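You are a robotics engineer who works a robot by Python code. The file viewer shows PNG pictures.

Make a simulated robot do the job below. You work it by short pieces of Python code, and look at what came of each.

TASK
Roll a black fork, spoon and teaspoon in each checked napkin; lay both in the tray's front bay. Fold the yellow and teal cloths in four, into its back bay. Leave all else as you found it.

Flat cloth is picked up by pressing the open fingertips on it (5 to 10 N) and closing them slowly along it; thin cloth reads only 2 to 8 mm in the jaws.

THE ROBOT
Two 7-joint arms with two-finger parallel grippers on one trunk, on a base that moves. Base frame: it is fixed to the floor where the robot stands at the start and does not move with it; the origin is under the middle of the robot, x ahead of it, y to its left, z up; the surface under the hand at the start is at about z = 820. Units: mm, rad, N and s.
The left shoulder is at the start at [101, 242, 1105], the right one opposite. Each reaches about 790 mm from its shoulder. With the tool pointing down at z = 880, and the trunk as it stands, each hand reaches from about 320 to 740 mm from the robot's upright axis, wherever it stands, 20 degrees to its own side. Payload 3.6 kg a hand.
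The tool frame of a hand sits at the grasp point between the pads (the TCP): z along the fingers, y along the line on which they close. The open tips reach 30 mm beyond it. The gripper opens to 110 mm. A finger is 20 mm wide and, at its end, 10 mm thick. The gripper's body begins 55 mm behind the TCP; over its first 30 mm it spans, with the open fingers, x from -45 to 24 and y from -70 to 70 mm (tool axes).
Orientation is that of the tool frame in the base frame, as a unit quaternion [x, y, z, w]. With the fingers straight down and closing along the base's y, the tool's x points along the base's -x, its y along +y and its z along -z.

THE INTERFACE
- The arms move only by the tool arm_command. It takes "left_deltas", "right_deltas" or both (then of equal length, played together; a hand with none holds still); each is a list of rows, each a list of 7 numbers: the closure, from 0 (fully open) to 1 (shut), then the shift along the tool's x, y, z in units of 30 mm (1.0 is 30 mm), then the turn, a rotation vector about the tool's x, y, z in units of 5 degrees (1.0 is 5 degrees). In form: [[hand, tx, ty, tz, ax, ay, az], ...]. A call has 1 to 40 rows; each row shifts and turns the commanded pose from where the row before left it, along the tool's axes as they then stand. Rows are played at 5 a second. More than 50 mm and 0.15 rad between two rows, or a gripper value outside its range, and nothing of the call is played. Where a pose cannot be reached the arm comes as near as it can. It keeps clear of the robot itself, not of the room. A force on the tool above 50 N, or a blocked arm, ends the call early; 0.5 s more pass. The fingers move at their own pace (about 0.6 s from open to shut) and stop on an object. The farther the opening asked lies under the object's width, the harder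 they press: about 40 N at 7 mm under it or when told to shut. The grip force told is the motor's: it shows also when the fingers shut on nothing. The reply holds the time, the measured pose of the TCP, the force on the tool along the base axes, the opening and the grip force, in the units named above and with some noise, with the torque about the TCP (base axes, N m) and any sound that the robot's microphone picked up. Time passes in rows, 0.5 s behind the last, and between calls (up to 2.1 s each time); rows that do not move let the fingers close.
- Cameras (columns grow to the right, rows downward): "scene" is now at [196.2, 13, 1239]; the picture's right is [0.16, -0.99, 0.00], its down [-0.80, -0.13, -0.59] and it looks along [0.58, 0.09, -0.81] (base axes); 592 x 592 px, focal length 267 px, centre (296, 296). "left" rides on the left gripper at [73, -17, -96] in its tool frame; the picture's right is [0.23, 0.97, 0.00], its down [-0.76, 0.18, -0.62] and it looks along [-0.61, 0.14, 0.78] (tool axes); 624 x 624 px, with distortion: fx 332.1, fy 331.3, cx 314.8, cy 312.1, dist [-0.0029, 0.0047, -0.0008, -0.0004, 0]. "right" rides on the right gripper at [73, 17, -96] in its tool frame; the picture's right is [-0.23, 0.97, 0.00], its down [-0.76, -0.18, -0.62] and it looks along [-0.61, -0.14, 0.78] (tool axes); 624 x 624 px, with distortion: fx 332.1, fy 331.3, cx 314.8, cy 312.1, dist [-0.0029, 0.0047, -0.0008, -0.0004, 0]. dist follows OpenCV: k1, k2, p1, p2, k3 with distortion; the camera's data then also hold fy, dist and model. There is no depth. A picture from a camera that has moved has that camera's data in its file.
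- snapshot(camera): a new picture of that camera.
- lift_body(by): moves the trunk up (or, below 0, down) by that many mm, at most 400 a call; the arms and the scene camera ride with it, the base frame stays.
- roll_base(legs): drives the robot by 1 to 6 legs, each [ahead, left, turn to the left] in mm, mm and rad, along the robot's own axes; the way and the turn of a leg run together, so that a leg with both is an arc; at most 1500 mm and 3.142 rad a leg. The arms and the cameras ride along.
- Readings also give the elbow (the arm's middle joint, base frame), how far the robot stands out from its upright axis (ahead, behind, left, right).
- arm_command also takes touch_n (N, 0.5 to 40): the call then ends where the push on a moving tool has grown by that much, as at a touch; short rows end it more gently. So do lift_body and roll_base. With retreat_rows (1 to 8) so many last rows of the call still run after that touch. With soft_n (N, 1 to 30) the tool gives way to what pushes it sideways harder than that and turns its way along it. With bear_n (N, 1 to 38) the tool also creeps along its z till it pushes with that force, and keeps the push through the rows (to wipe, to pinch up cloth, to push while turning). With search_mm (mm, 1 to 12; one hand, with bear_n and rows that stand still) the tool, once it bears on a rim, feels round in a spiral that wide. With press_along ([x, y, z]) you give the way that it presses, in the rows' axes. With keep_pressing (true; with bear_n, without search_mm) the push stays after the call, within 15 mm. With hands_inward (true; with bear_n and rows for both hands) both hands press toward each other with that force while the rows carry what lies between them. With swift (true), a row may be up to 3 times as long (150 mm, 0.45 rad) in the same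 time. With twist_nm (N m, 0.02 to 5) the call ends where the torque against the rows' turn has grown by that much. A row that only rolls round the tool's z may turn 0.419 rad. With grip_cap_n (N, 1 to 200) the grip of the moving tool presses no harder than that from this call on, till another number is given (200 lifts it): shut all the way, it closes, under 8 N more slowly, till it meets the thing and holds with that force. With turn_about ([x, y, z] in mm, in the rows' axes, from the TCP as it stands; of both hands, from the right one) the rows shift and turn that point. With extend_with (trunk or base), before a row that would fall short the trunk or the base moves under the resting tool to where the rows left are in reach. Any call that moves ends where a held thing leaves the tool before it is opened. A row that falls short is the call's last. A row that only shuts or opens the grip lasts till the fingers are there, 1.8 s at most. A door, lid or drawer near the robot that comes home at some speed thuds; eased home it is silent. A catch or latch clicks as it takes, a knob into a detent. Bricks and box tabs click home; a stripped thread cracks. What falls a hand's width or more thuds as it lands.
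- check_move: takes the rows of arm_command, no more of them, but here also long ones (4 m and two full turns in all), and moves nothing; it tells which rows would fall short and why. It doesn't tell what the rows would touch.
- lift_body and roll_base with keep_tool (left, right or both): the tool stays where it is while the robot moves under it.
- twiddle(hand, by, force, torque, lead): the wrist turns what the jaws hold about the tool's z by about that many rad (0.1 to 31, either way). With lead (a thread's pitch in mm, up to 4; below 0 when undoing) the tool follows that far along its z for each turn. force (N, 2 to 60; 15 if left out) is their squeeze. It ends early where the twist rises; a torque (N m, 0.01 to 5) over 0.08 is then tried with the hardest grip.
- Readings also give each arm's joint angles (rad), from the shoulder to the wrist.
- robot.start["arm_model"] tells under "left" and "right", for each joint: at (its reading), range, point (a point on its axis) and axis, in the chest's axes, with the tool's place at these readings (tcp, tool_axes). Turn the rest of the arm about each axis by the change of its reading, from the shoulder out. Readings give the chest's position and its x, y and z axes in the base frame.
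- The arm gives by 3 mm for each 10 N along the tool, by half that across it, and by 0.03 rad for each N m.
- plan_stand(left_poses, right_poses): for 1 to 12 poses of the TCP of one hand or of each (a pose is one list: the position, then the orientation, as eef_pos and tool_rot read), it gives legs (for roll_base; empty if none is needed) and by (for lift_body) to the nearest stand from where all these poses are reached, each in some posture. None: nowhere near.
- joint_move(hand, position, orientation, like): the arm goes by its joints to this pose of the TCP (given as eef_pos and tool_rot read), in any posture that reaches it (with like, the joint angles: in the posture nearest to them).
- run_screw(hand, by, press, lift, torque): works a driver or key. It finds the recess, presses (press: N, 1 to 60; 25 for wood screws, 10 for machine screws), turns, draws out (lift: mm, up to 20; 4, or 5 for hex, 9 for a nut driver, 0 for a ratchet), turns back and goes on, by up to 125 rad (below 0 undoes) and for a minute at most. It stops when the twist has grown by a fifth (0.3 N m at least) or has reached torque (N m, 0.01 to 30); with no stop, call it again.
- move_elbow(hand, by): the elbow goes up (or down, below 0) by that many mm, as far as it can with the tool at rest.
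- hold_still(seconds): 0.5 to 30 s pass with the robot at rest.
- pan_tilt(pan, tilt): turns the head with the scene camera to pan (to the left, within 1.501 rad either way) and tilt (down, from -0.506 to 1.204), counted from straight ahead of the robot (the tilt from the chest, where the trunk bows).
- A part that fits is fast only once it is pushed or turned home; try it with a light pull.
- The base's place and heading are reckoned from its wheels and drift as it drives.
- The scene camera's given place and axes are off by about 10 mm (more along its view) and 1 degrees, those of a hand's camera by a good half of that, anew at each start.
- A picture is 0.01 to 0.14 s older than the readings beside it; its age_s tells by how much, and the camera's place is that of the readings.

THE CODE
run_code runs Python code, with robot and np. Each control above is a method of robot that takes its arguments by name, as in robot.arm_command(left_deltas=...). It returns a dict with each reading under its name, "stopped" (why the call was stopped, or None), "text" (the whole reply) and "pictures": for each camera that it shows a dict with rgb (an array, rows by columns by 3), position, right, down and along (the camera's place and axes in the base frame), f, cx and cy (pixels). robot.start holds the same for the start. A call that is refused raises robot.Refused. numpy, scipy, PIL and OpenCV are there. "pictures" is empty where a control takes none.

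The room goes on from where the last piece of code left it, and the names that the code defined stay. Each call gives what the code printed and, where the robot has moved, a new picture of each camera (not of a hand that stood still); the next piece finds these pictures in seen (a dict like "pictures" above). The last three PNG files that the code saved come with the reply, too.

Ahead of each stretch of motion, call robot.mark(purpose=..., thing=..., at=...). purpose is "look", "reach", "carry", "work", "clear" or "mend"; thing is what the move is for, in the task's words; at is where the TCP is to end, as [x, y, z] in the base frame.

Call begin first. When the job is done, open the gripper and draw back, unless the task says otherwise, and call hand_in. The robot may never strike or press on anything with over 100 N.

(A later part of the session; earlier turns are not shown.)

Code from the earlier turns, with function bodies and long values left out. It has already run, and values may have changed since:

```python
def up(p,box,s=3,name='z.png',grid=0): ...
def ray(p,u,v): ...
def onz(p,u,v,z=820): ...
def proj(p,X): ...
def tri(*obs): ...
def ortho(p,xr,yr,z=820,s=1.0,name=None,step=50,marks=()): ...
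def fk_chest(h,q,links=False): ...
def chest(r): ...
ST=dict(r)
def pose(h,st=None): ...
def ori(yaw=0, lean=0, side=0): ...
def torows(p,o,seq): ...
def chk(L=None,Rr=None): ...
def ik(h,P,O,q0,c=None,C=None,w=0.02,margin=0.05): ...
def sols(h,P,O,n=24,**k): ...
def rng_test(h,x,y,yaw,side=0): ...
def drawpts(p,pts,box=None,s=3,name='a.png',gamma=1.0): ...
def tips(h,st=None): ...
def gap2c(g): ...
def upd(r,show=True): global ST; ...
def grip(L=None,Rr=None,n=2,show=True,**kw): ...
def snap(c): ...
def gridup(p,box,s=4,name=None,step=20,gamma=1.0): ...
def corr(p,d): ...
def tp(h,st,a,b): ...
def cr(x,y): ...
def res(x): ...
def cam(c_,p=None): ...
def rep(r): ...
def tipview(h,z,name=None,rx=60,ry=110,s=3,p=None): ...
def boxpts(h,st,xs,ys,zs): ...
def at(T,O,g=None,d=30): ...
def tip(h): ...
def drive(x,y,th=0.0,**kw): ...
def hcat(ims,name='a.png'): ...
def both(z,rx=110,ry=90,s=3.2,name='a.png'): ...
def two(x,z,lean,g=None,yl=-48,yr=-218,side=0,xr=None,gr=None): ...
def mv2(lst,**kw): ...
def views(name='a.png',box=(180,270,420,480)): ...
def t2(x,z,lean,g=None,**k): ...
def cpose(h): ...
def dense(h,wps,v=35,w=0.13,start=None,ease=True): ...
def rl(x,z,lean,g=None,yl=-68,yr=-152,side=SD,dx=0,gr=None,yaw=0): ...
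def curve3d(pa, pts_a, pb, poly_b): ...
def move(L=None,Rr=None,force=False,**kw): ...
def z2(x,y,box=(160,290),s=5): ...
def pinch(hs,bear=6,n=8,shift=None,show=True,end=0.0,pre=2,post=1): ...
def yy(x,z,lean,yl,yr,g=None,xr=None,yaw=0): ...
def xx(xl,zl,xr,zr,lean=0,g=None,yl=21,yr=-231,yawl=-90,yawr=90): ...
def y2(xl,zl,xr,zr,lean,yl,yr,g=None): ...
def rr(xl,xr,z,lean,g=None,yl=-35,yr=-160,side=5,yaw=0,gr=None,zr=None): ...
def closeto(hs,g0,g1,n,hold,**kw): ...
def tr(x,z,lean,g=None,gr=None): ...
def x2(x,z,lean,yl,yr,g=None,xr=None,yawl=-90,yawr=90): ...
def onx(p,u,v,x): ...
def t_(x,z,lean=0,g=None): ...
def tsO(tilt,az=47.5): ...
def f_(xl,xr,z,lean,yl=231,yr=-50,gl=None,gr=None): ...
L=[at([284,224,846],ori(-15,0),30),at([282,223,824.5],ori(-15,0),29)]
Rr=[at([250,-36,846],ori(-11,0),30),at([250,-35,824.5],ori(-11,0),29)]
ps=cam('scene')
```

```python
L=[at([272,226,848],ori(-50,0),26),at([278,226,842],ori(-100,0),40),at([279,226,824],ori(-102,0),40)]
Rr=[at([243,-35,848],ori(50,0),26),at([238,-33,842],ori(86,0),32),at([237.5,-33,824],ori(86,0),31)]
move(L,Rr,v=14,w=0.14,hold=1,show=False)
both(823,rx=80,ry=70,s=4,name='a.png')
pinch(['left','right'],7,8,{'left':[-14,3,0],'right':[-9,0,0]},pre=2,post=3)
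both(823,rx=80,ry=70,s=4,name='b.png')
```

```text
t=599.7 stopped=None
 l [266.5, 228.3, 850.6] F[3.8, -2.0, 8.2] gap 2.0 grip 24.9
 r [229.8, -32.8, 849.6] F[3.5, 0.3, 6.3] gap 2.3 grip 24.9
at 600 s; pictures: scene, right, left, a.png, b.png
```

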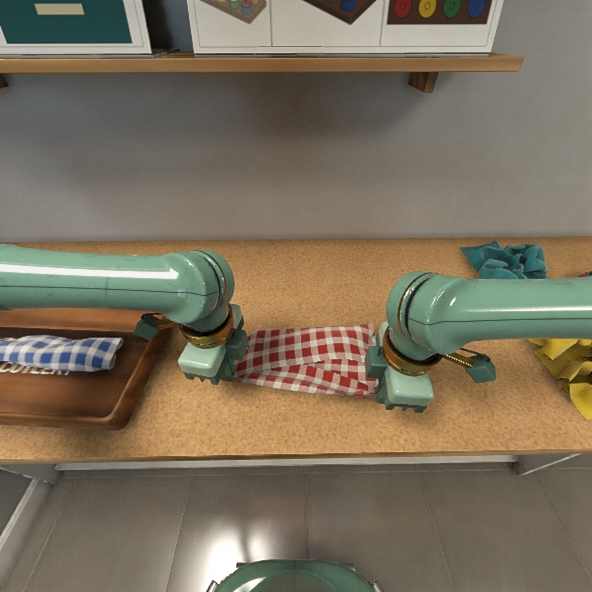

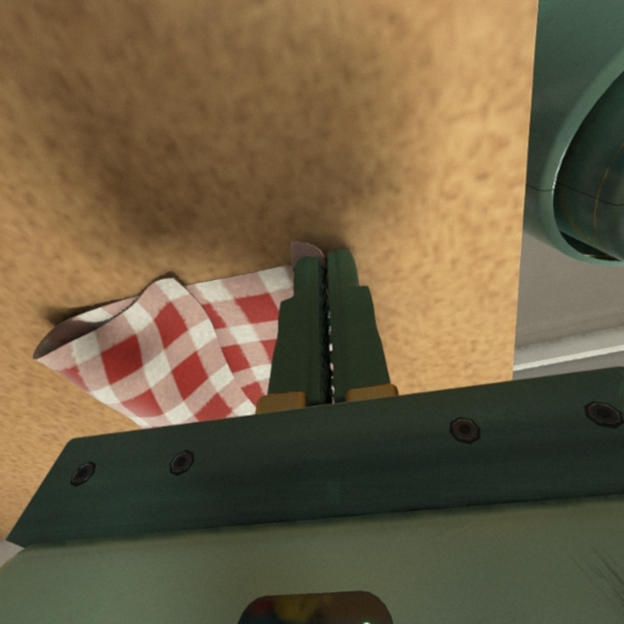

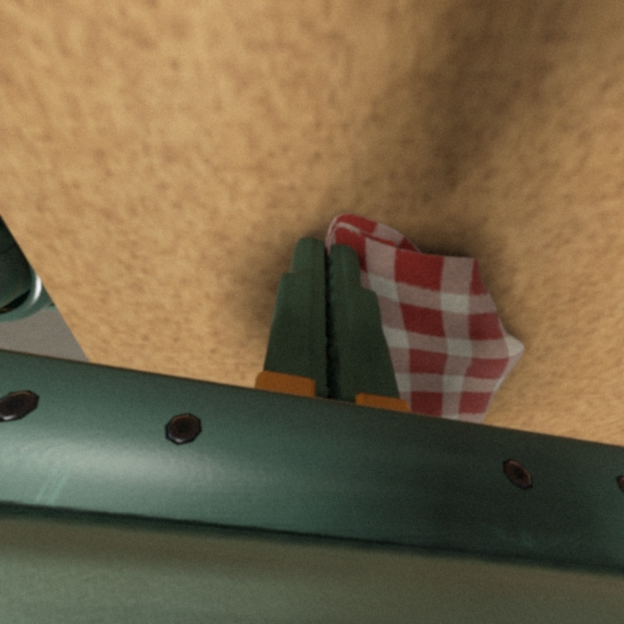

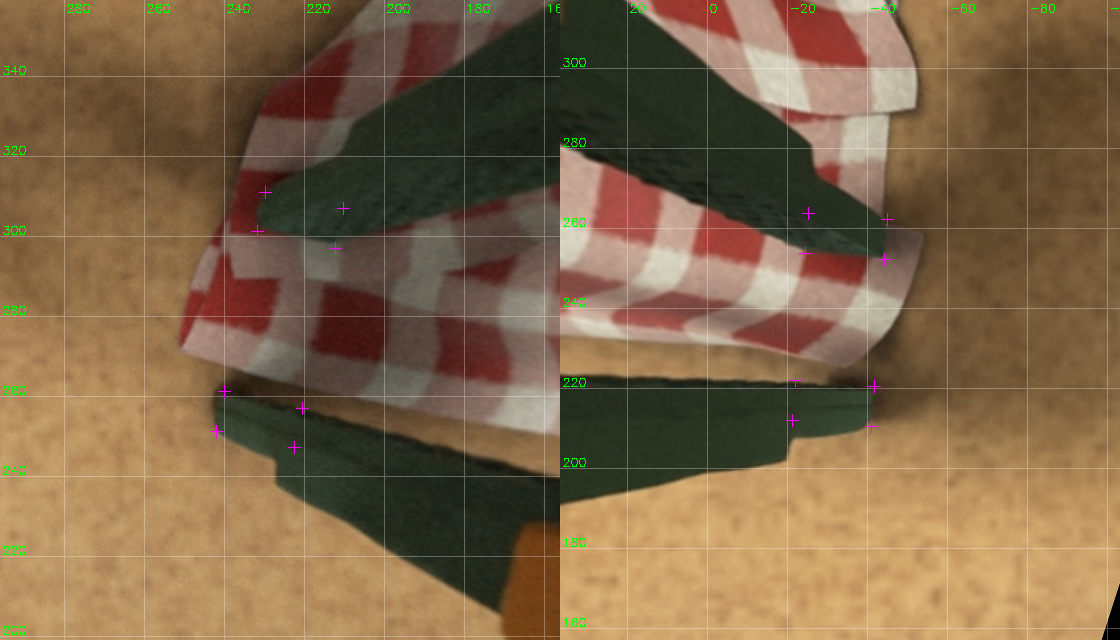

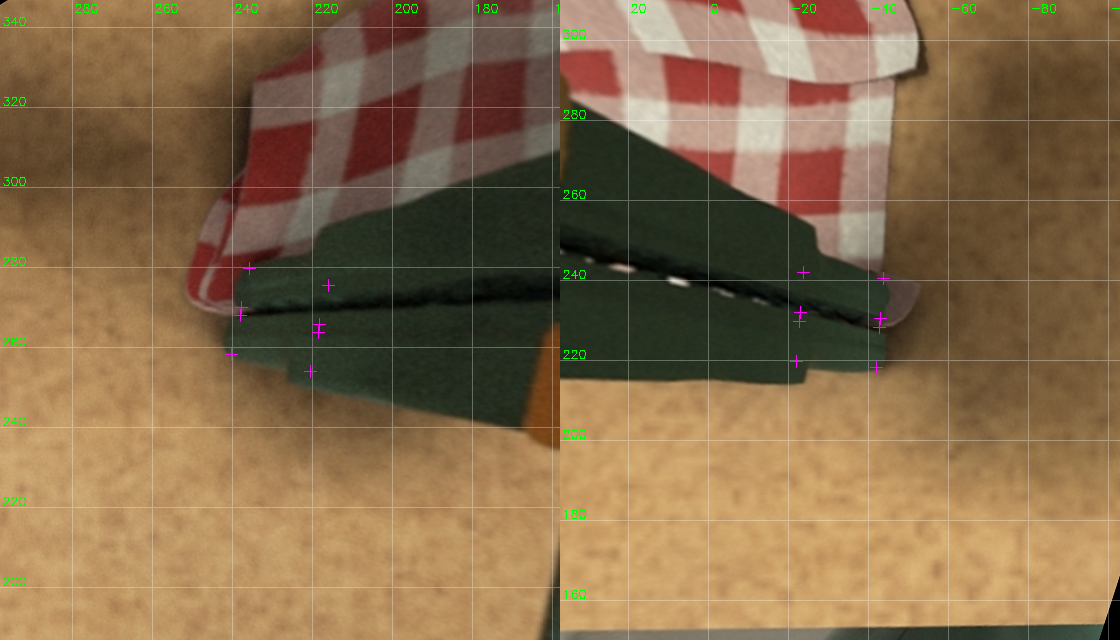

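```python
move([at([264,229,848],ori(-100,0))],[at([230,-34,845],ori(88,0))],v=9,hold=1)
pl=cam('left');ps=cam('scene');up(ps,(200,290,440,440),5,'c.png')
drawpts(pl,[],(230,130,600,430),3,'a.png',0.7)
```

```text
t=601.1 stopped=None
 l [262.4, 229.1, 877.7] F[0.0, -1.3, 0.2] gap 2.0 grip 24.8
 r [229.0, -34.3, 873.6] F[0.3, 0.7, -0.2] gap 2.3 grip 24.3
at 601 s; pictures: scene, right, left, c.png, a.png
```

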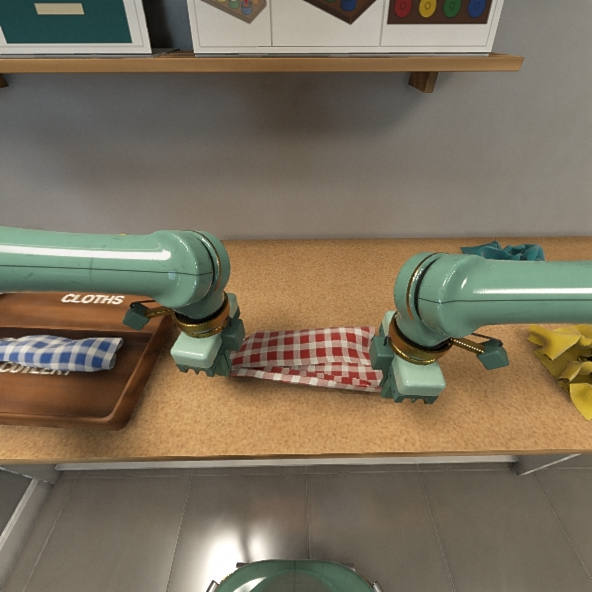

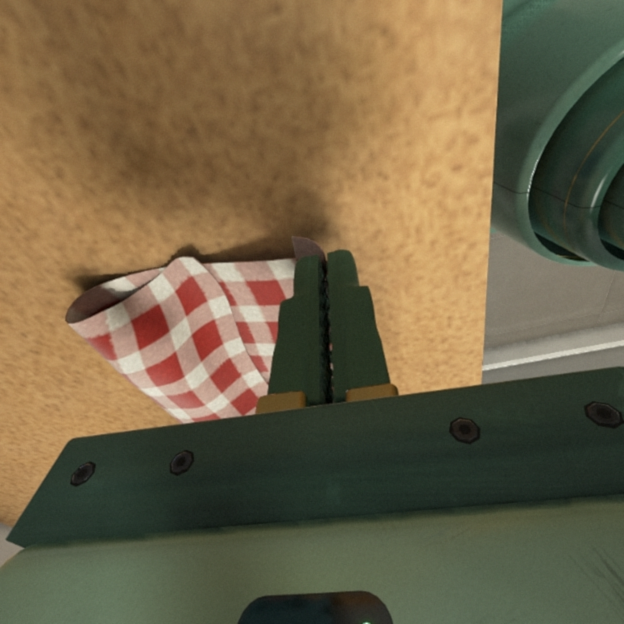

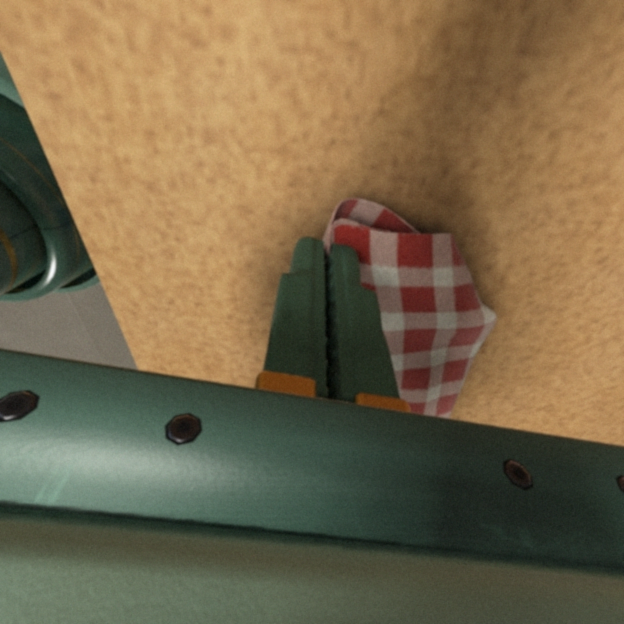

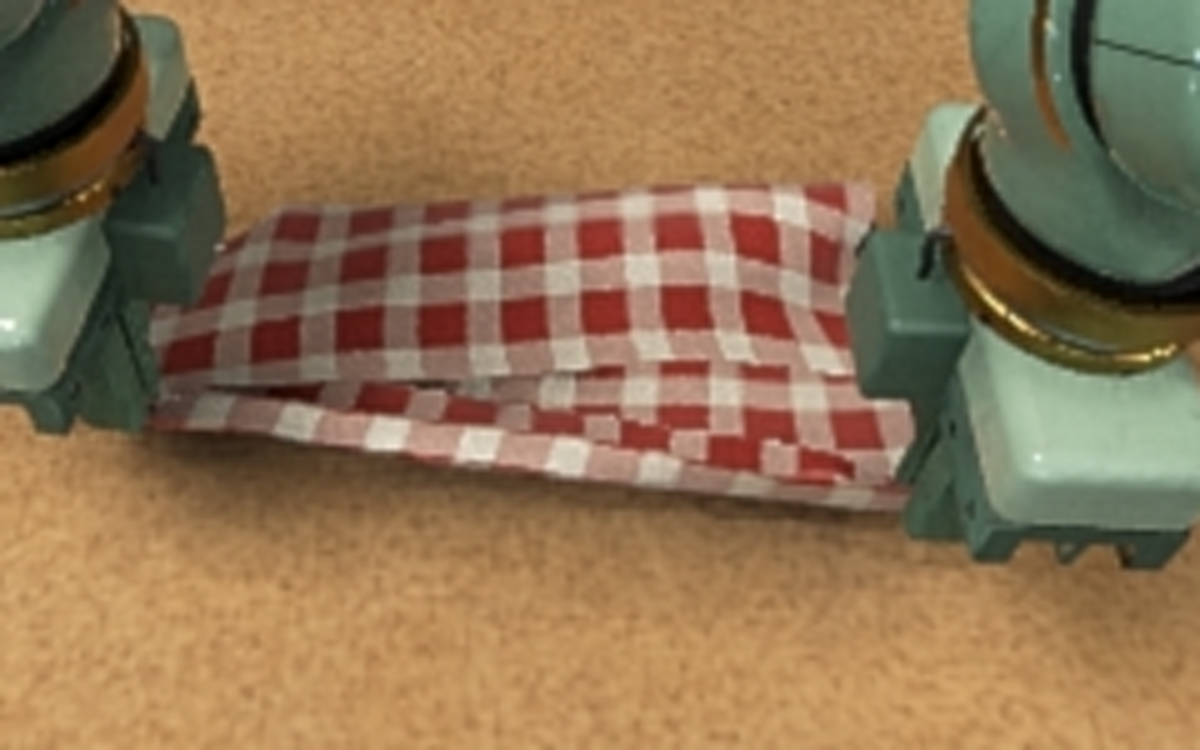

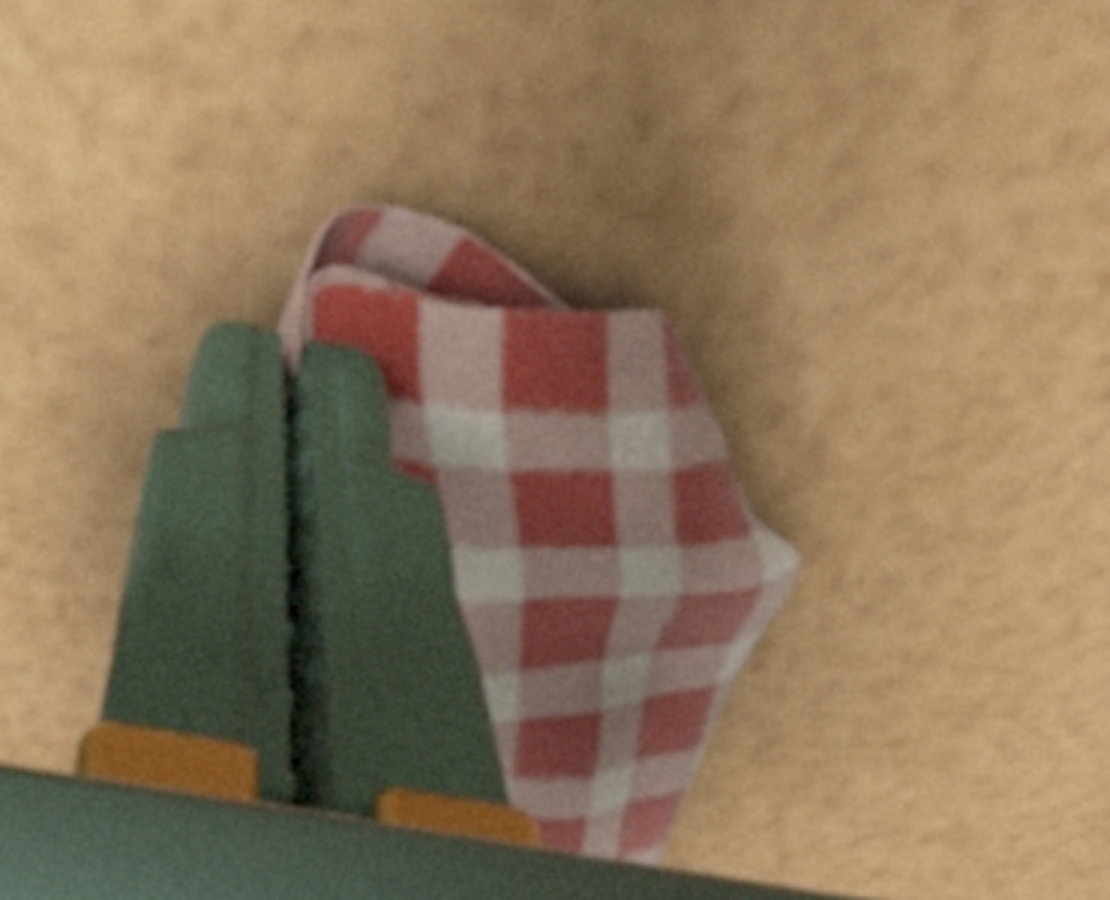

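```python
move([at([258,229,825],ori(-98,0))],[at([226,-35,830],ori(88,0))],v=9,show=False)
pinch(['left'],3,8,[27,-3,0],end=56,pre=1,post=1)
move([at([284,228,856],ori(-98,0),50)],v=12,hold=1)
pl=cam('left');ps=cam('scene');up(ps,(200,290,440,440),5,'c.png')
hcat([drawpts(pl,[],(200,110,570,430),2.6,None,0.7),tipview('left',824,rx=104,ry=70,s=4)],'a.png')
```

```text
t=604.4 stopped=None
 l [285.0, 226.2, 851.5] F[-0.9, 0.0, 2.1] gap 56.3 grip 0.0
 r [225.5, -35.3, 860.3] F[0.3, -0.1, -0.2] gap 2.3 grip 24.6
t=605.6 stopped=None
 l [284.0, 227.7, 886.1] F[-0.3, 0.3, 0.4] gap 49.3 grip 0.1
 r [225.7, -35.3, 860.3] F[0.3, -0.2, -0.2] gap 2.3 grip 24.2
at 606 s; pictures: scene, right, left, c.png, a.png
```

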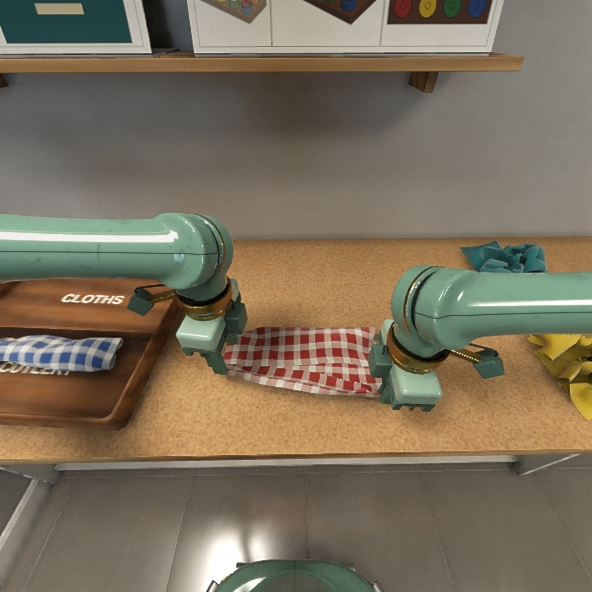

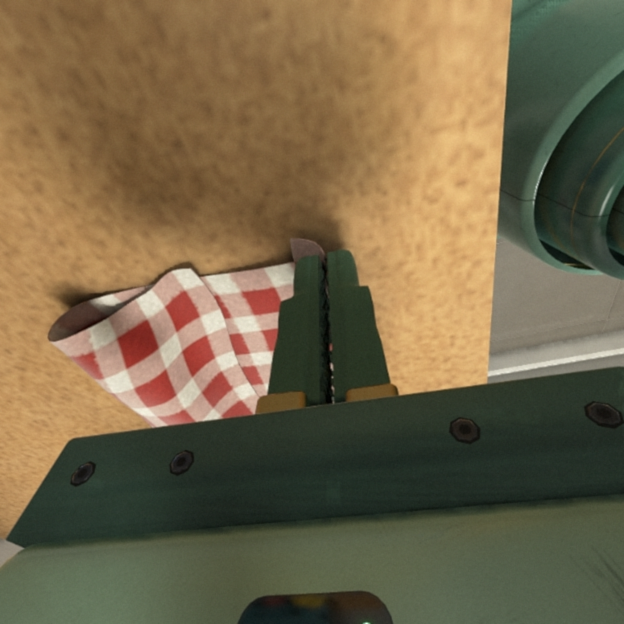

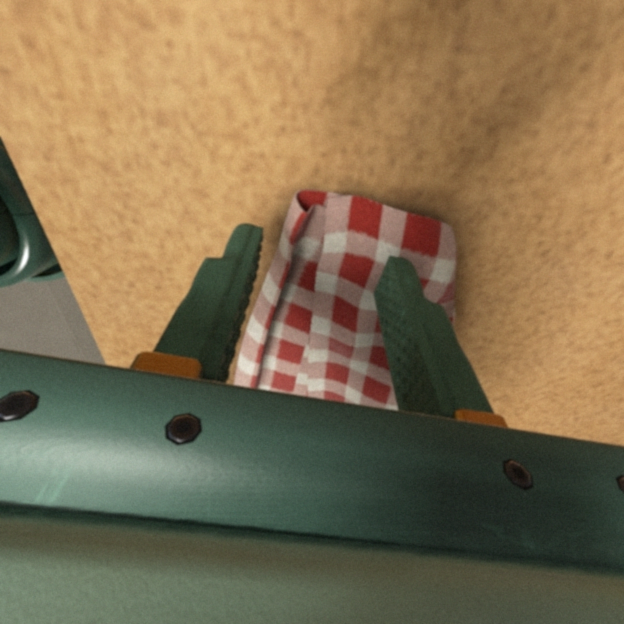

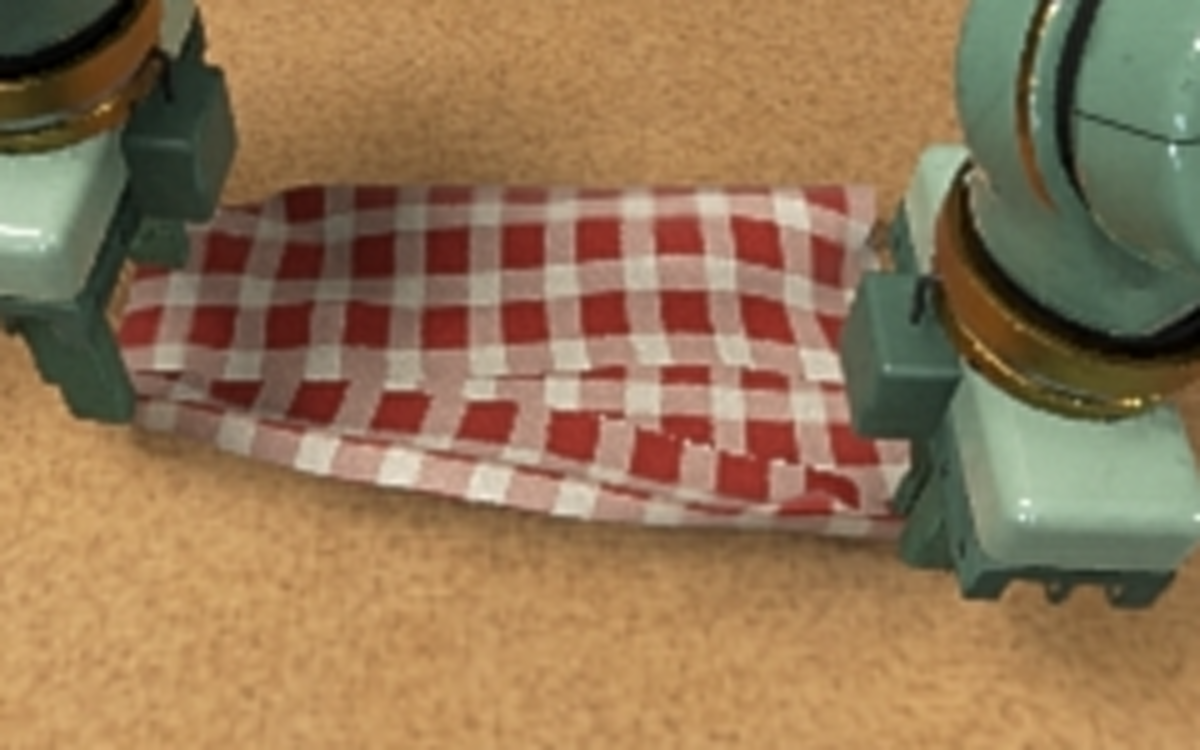

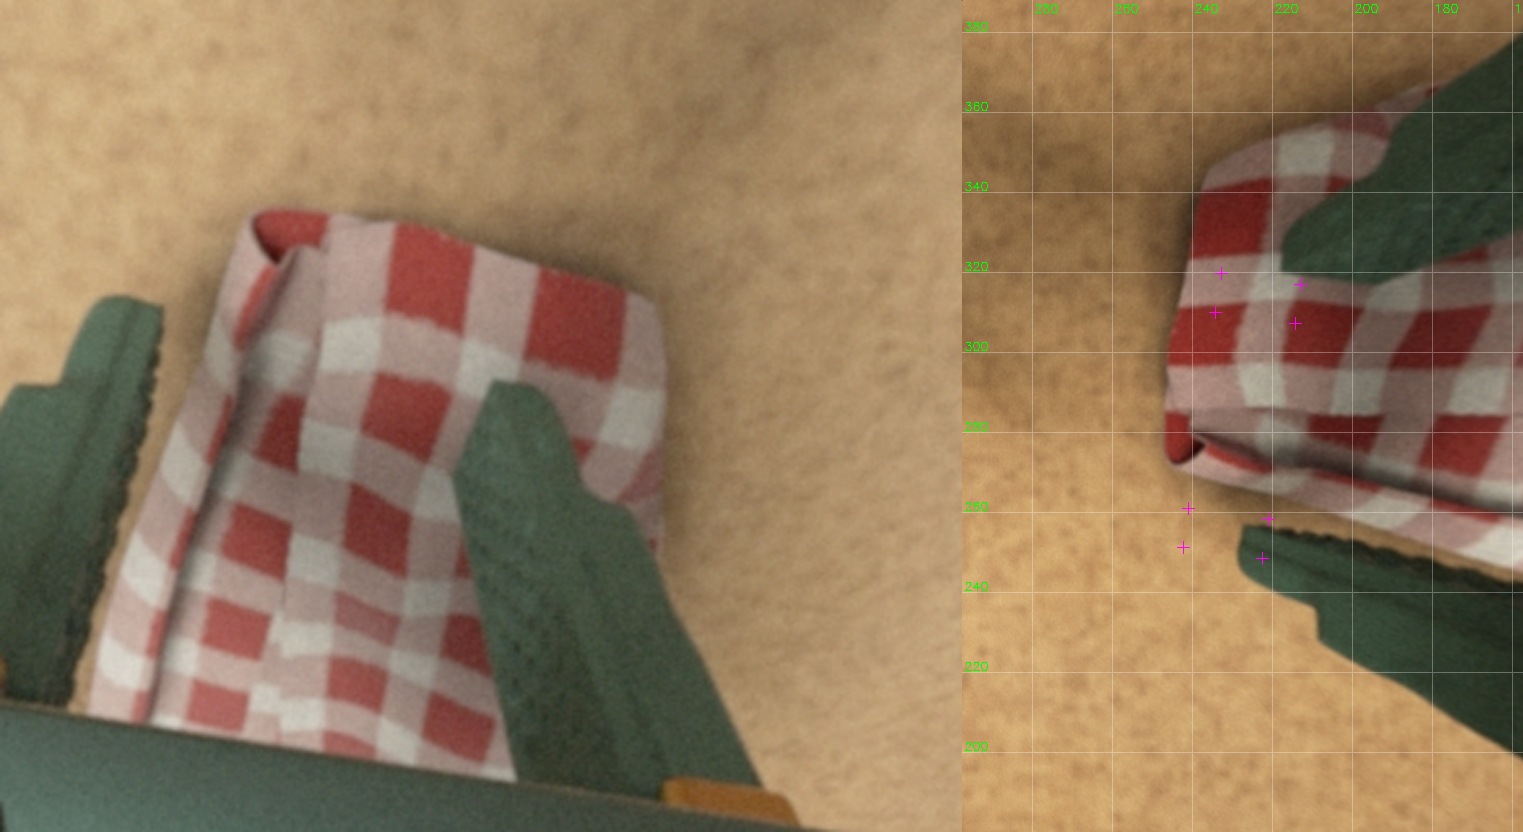

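```python
move([at([266,214,842],ori(-102,0),24),at([262.5,212,824.5],ori(-102,0),22)],v=10,hold=1,show=False)
tipview('left',824,'a.png',rx=70,ry=70,s=5)
pinch(['left'],5,6,[-5,1,0],pre=2,post=3)
if ST['left_finger_gap']>1.2:
    move([at([250,213,833],ori(-100,0)),at([226,215,836],ori(-94,0))],[at([224,-36,834],ori(88,0)),at([222,-38,836],ori(90,0))],v=8,hold=1)
pl=cam('left');ps=cam('scene');up(ps,(200,290,440,440),5,'c.png')
hcat([drawpts(pl,[],(200,110,570,430),2.6,None,0.7),tipview('left',824,rx=140,ry=70,s=3)],'b.png')
```

```text
t=610.6 stopped=None
 l [258.7, 212.8, 849.8] F[2.4, 0.7, 6.8] gap 2.0 grip 25.3
 r [225.6, -35.3, 860.4] F[0.3, -0.1, -0.1] gap 2.3 grip 24.0
t=612.3 stopped=None
 l [225.3, 215.2, 866.3] F[0.3, -0.5, 0.3] gap 2.0 grip 24.7
 r [222.1, -37.5, 865.3] F[0.5, 0.4, -0.3] gap 2.3 grip 23.9
at 612 s; pictures: scene, right, left, a.png, c.png, b.png
```

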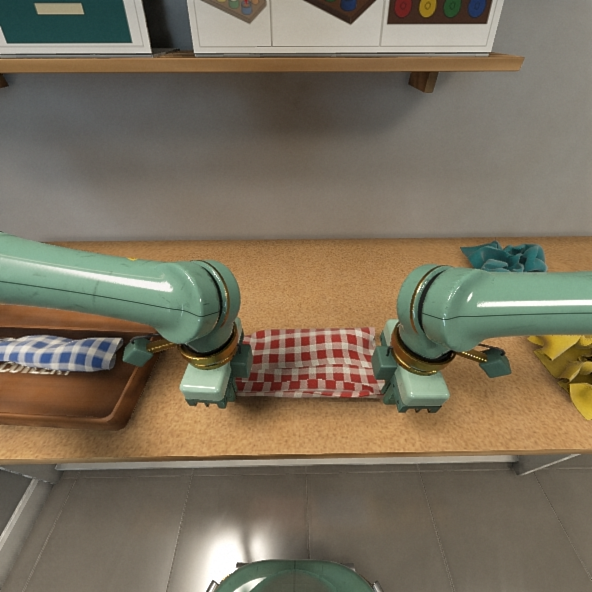

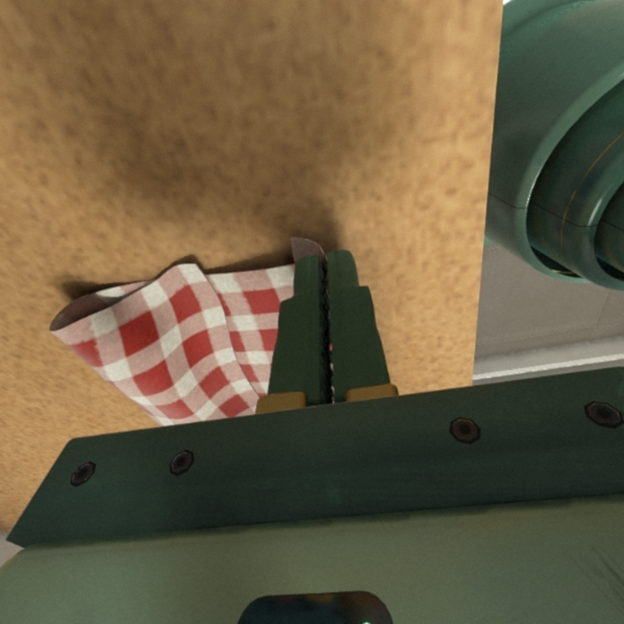

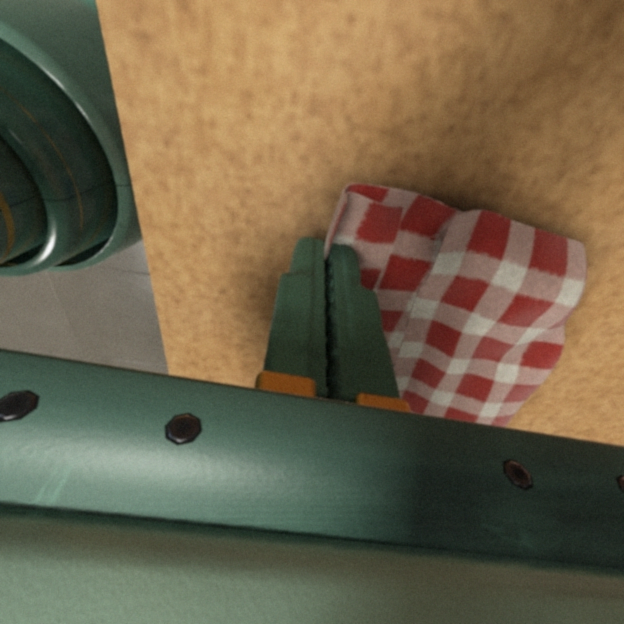

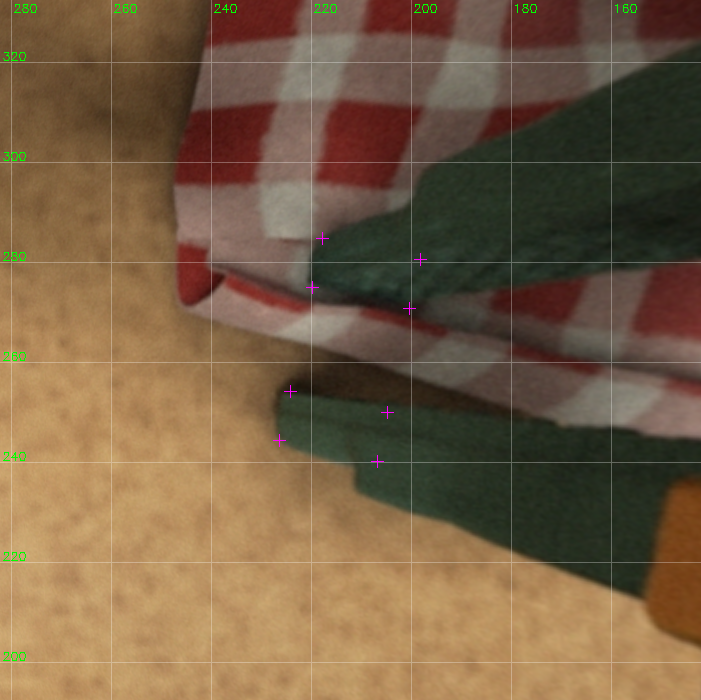

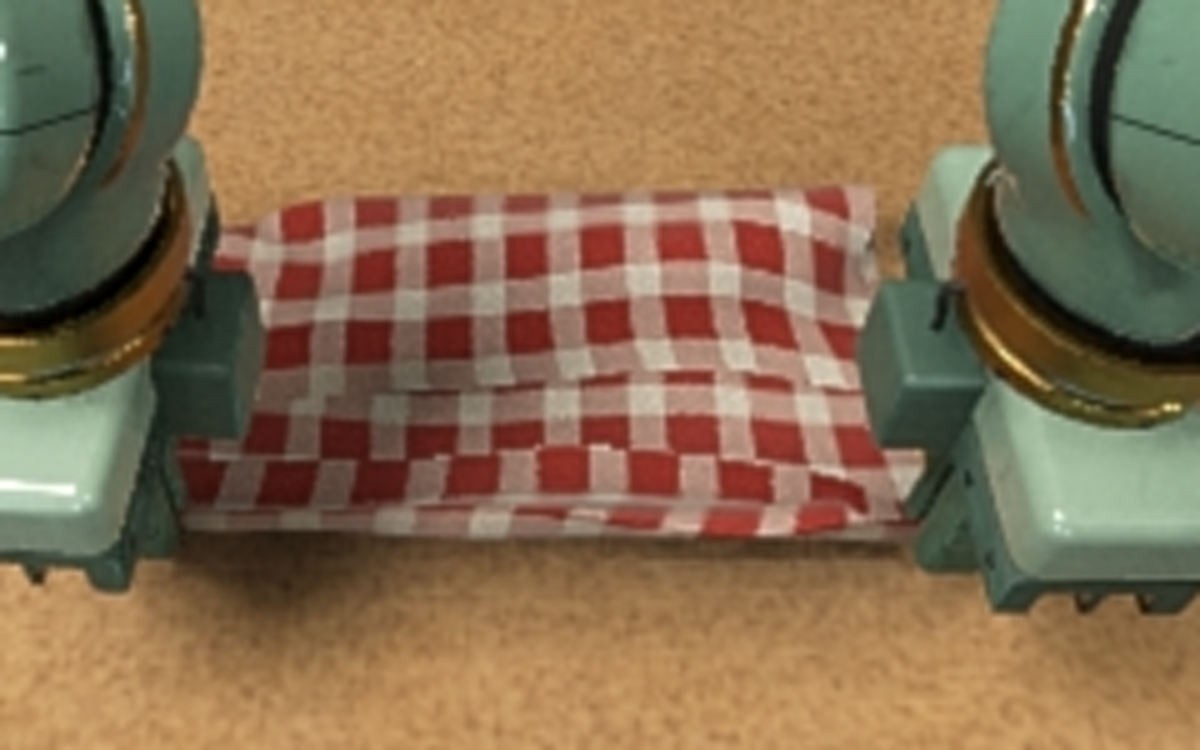

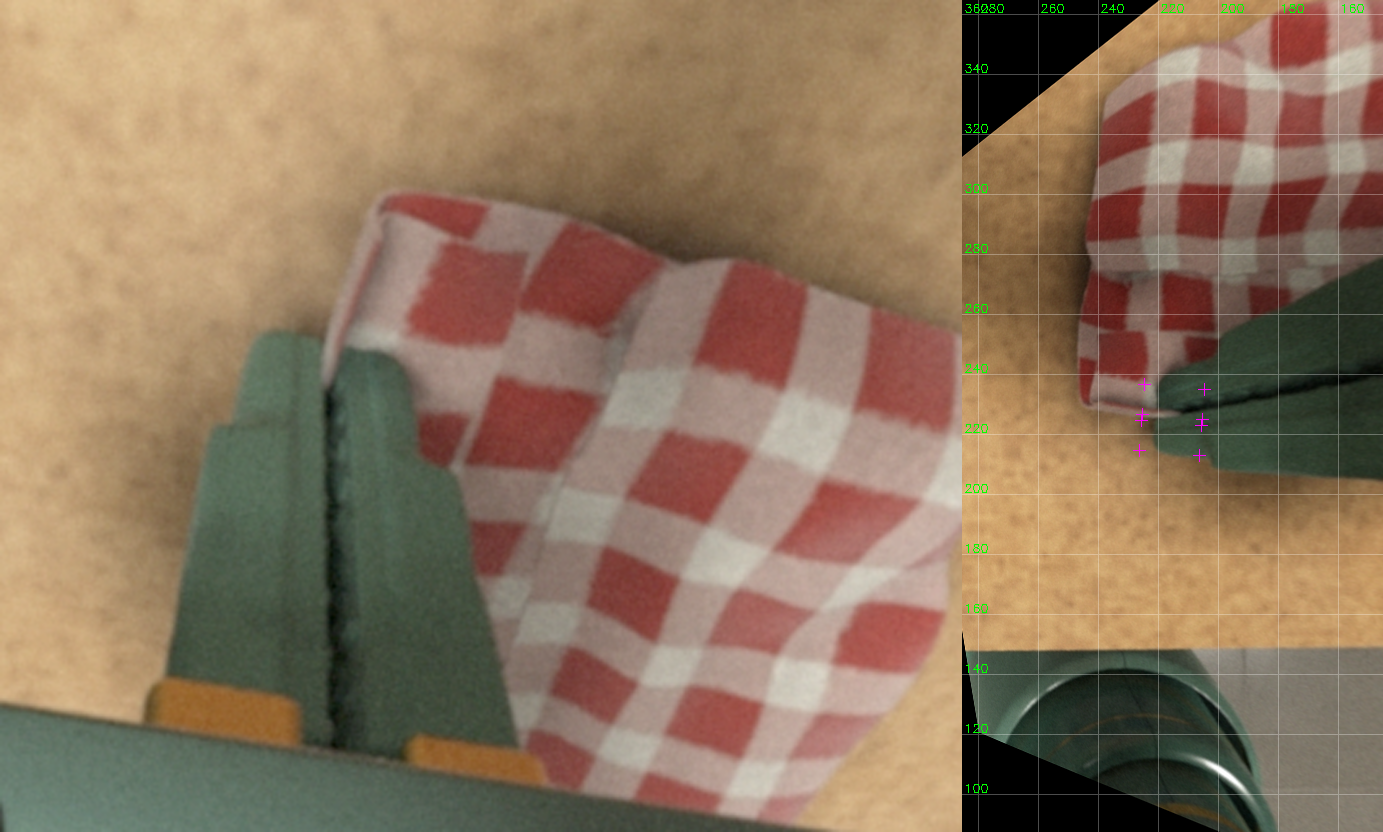

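```python
robot.mark(purpose='work',thing='red checked napkin',at=[412,89,875])
def n_(x,z,lean,g=None,yl=215,yr=-38): return x2(x,z,lean,yl,yr,g,yawl=-91)
mv2([n_(232,860,0),n_(262,892,-2),n_(312,910,-5),n_(362,900,-8),n_(395,872,-11)],v=16,hold=1)
ps=cam('scene');up(ps,(200,270,440,420),5,'c.png')
both(826,rx=110,ry=70,s=3.4,name='b.png')
```

```text
t=615.7 stopped=None
 l [400.0, 215.7, 901.3] F[-0.3, -0.1, 0.4] gap 2.0 grip 24.2
 r [400.3, -38.4, 901.1] F[-0.4, 0.1, -0.3] gap 2.3 grip 24.4
at 616 s; pictures: scene, right, left, c.png, b.png
```

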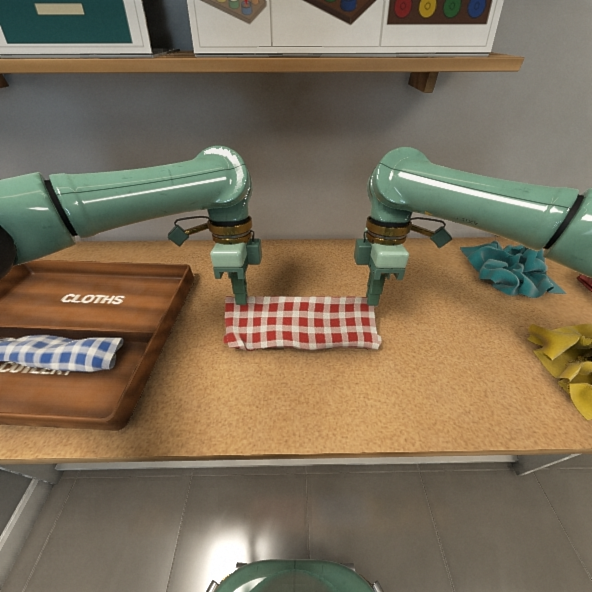

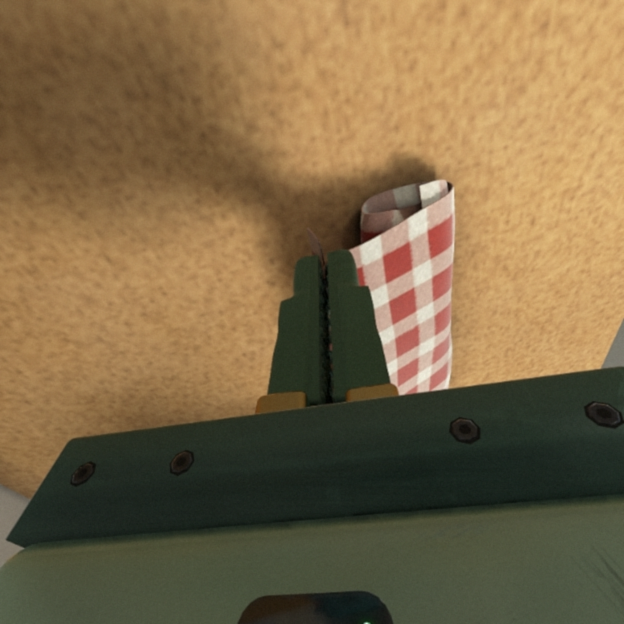

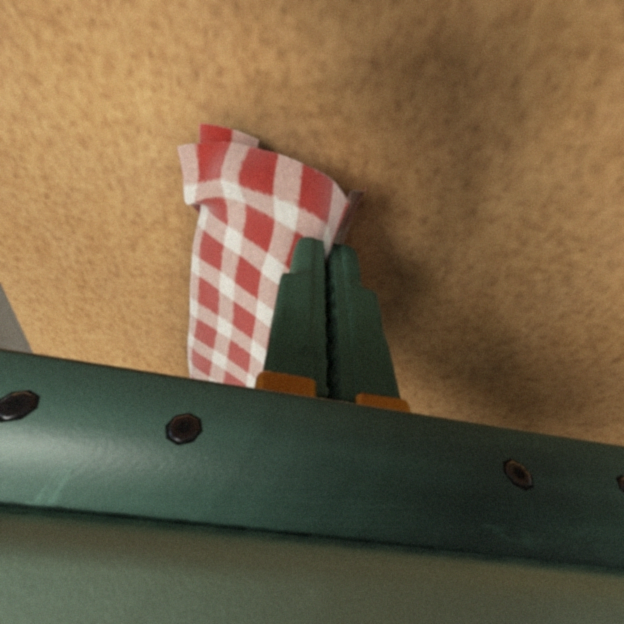

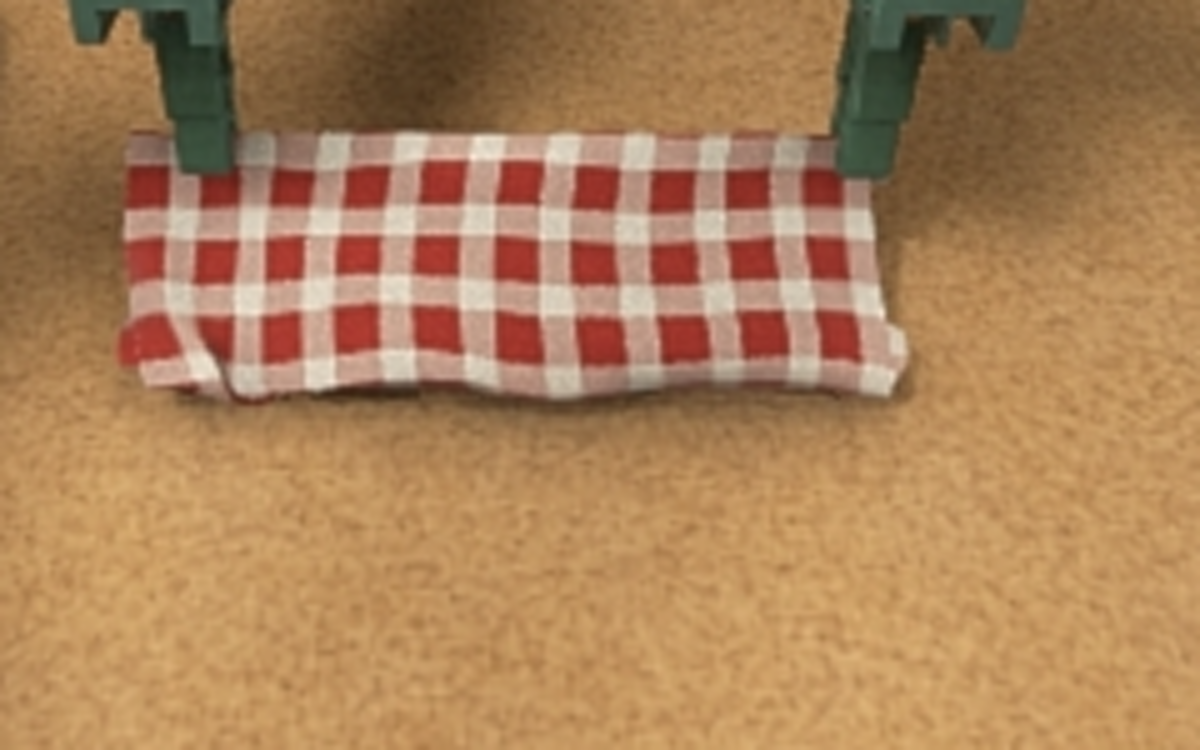

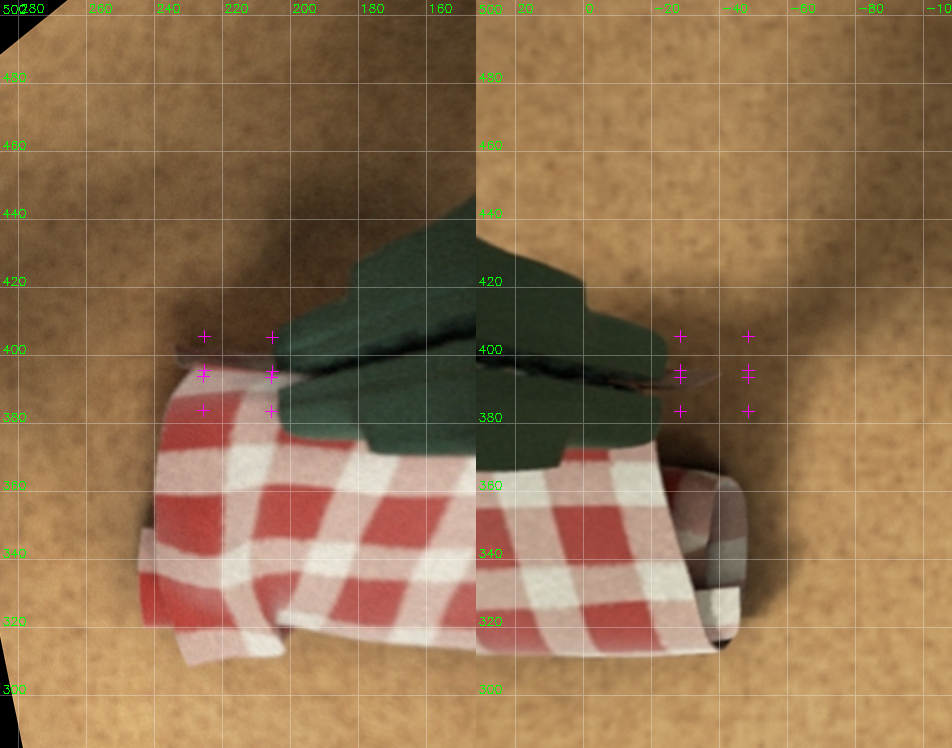

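```python
mv2([n_(412,854,-13),n_(412,838,-13),n_(406,828,-12)],v=9,show=True)
robot.mark(purpose='clear',thing='red checked napkin',at=[425,89,880])
grip(14,14,n=3,show=False)
mv2([n_(422,826.5,-9,14),n_(434,832,-6,16),n_(436,854,-3,30,220,-36)],v=13,show=False)
robot.mark(purpose='reach',thing='red napkin roll',at=[345,96,900])
mv2([rr(400,400,878,0,60,yl=224,yr=-34,side=0),rr(346,346,872,0,84,yl=224,yr=-32,side=0)],v=22,hold=1)
ps=cam('scene');up(ps,(200,270,440,400),5,'c.png')
both(826,rx=110,ry=90,s=3.6,name='b.png')
pl=cam('left');pr=cam('right')
```

```text
t=617.2 stopped=None
 l [413.4, 214.2, 860.8] F[1.6, 0.5, 7.7] gap 2.0 grip 24.8
 r [412.3, -38.1, 857.5] F[-0.7, 0.0, -0.3] gap 2.3 grip 24.5
t=622.2 stopped=None
 l [345.3, 224.1, 902.5] F[-0.1, 0.4, 0.4] gap 83.5 grip 0.1
 r [345.9, -32.0, 902.4] F[0.1, -0.3, -0.3] gap 83.8 grip 0.0
at 622 s; pictures: scene, right, left, c.png, b.png
```

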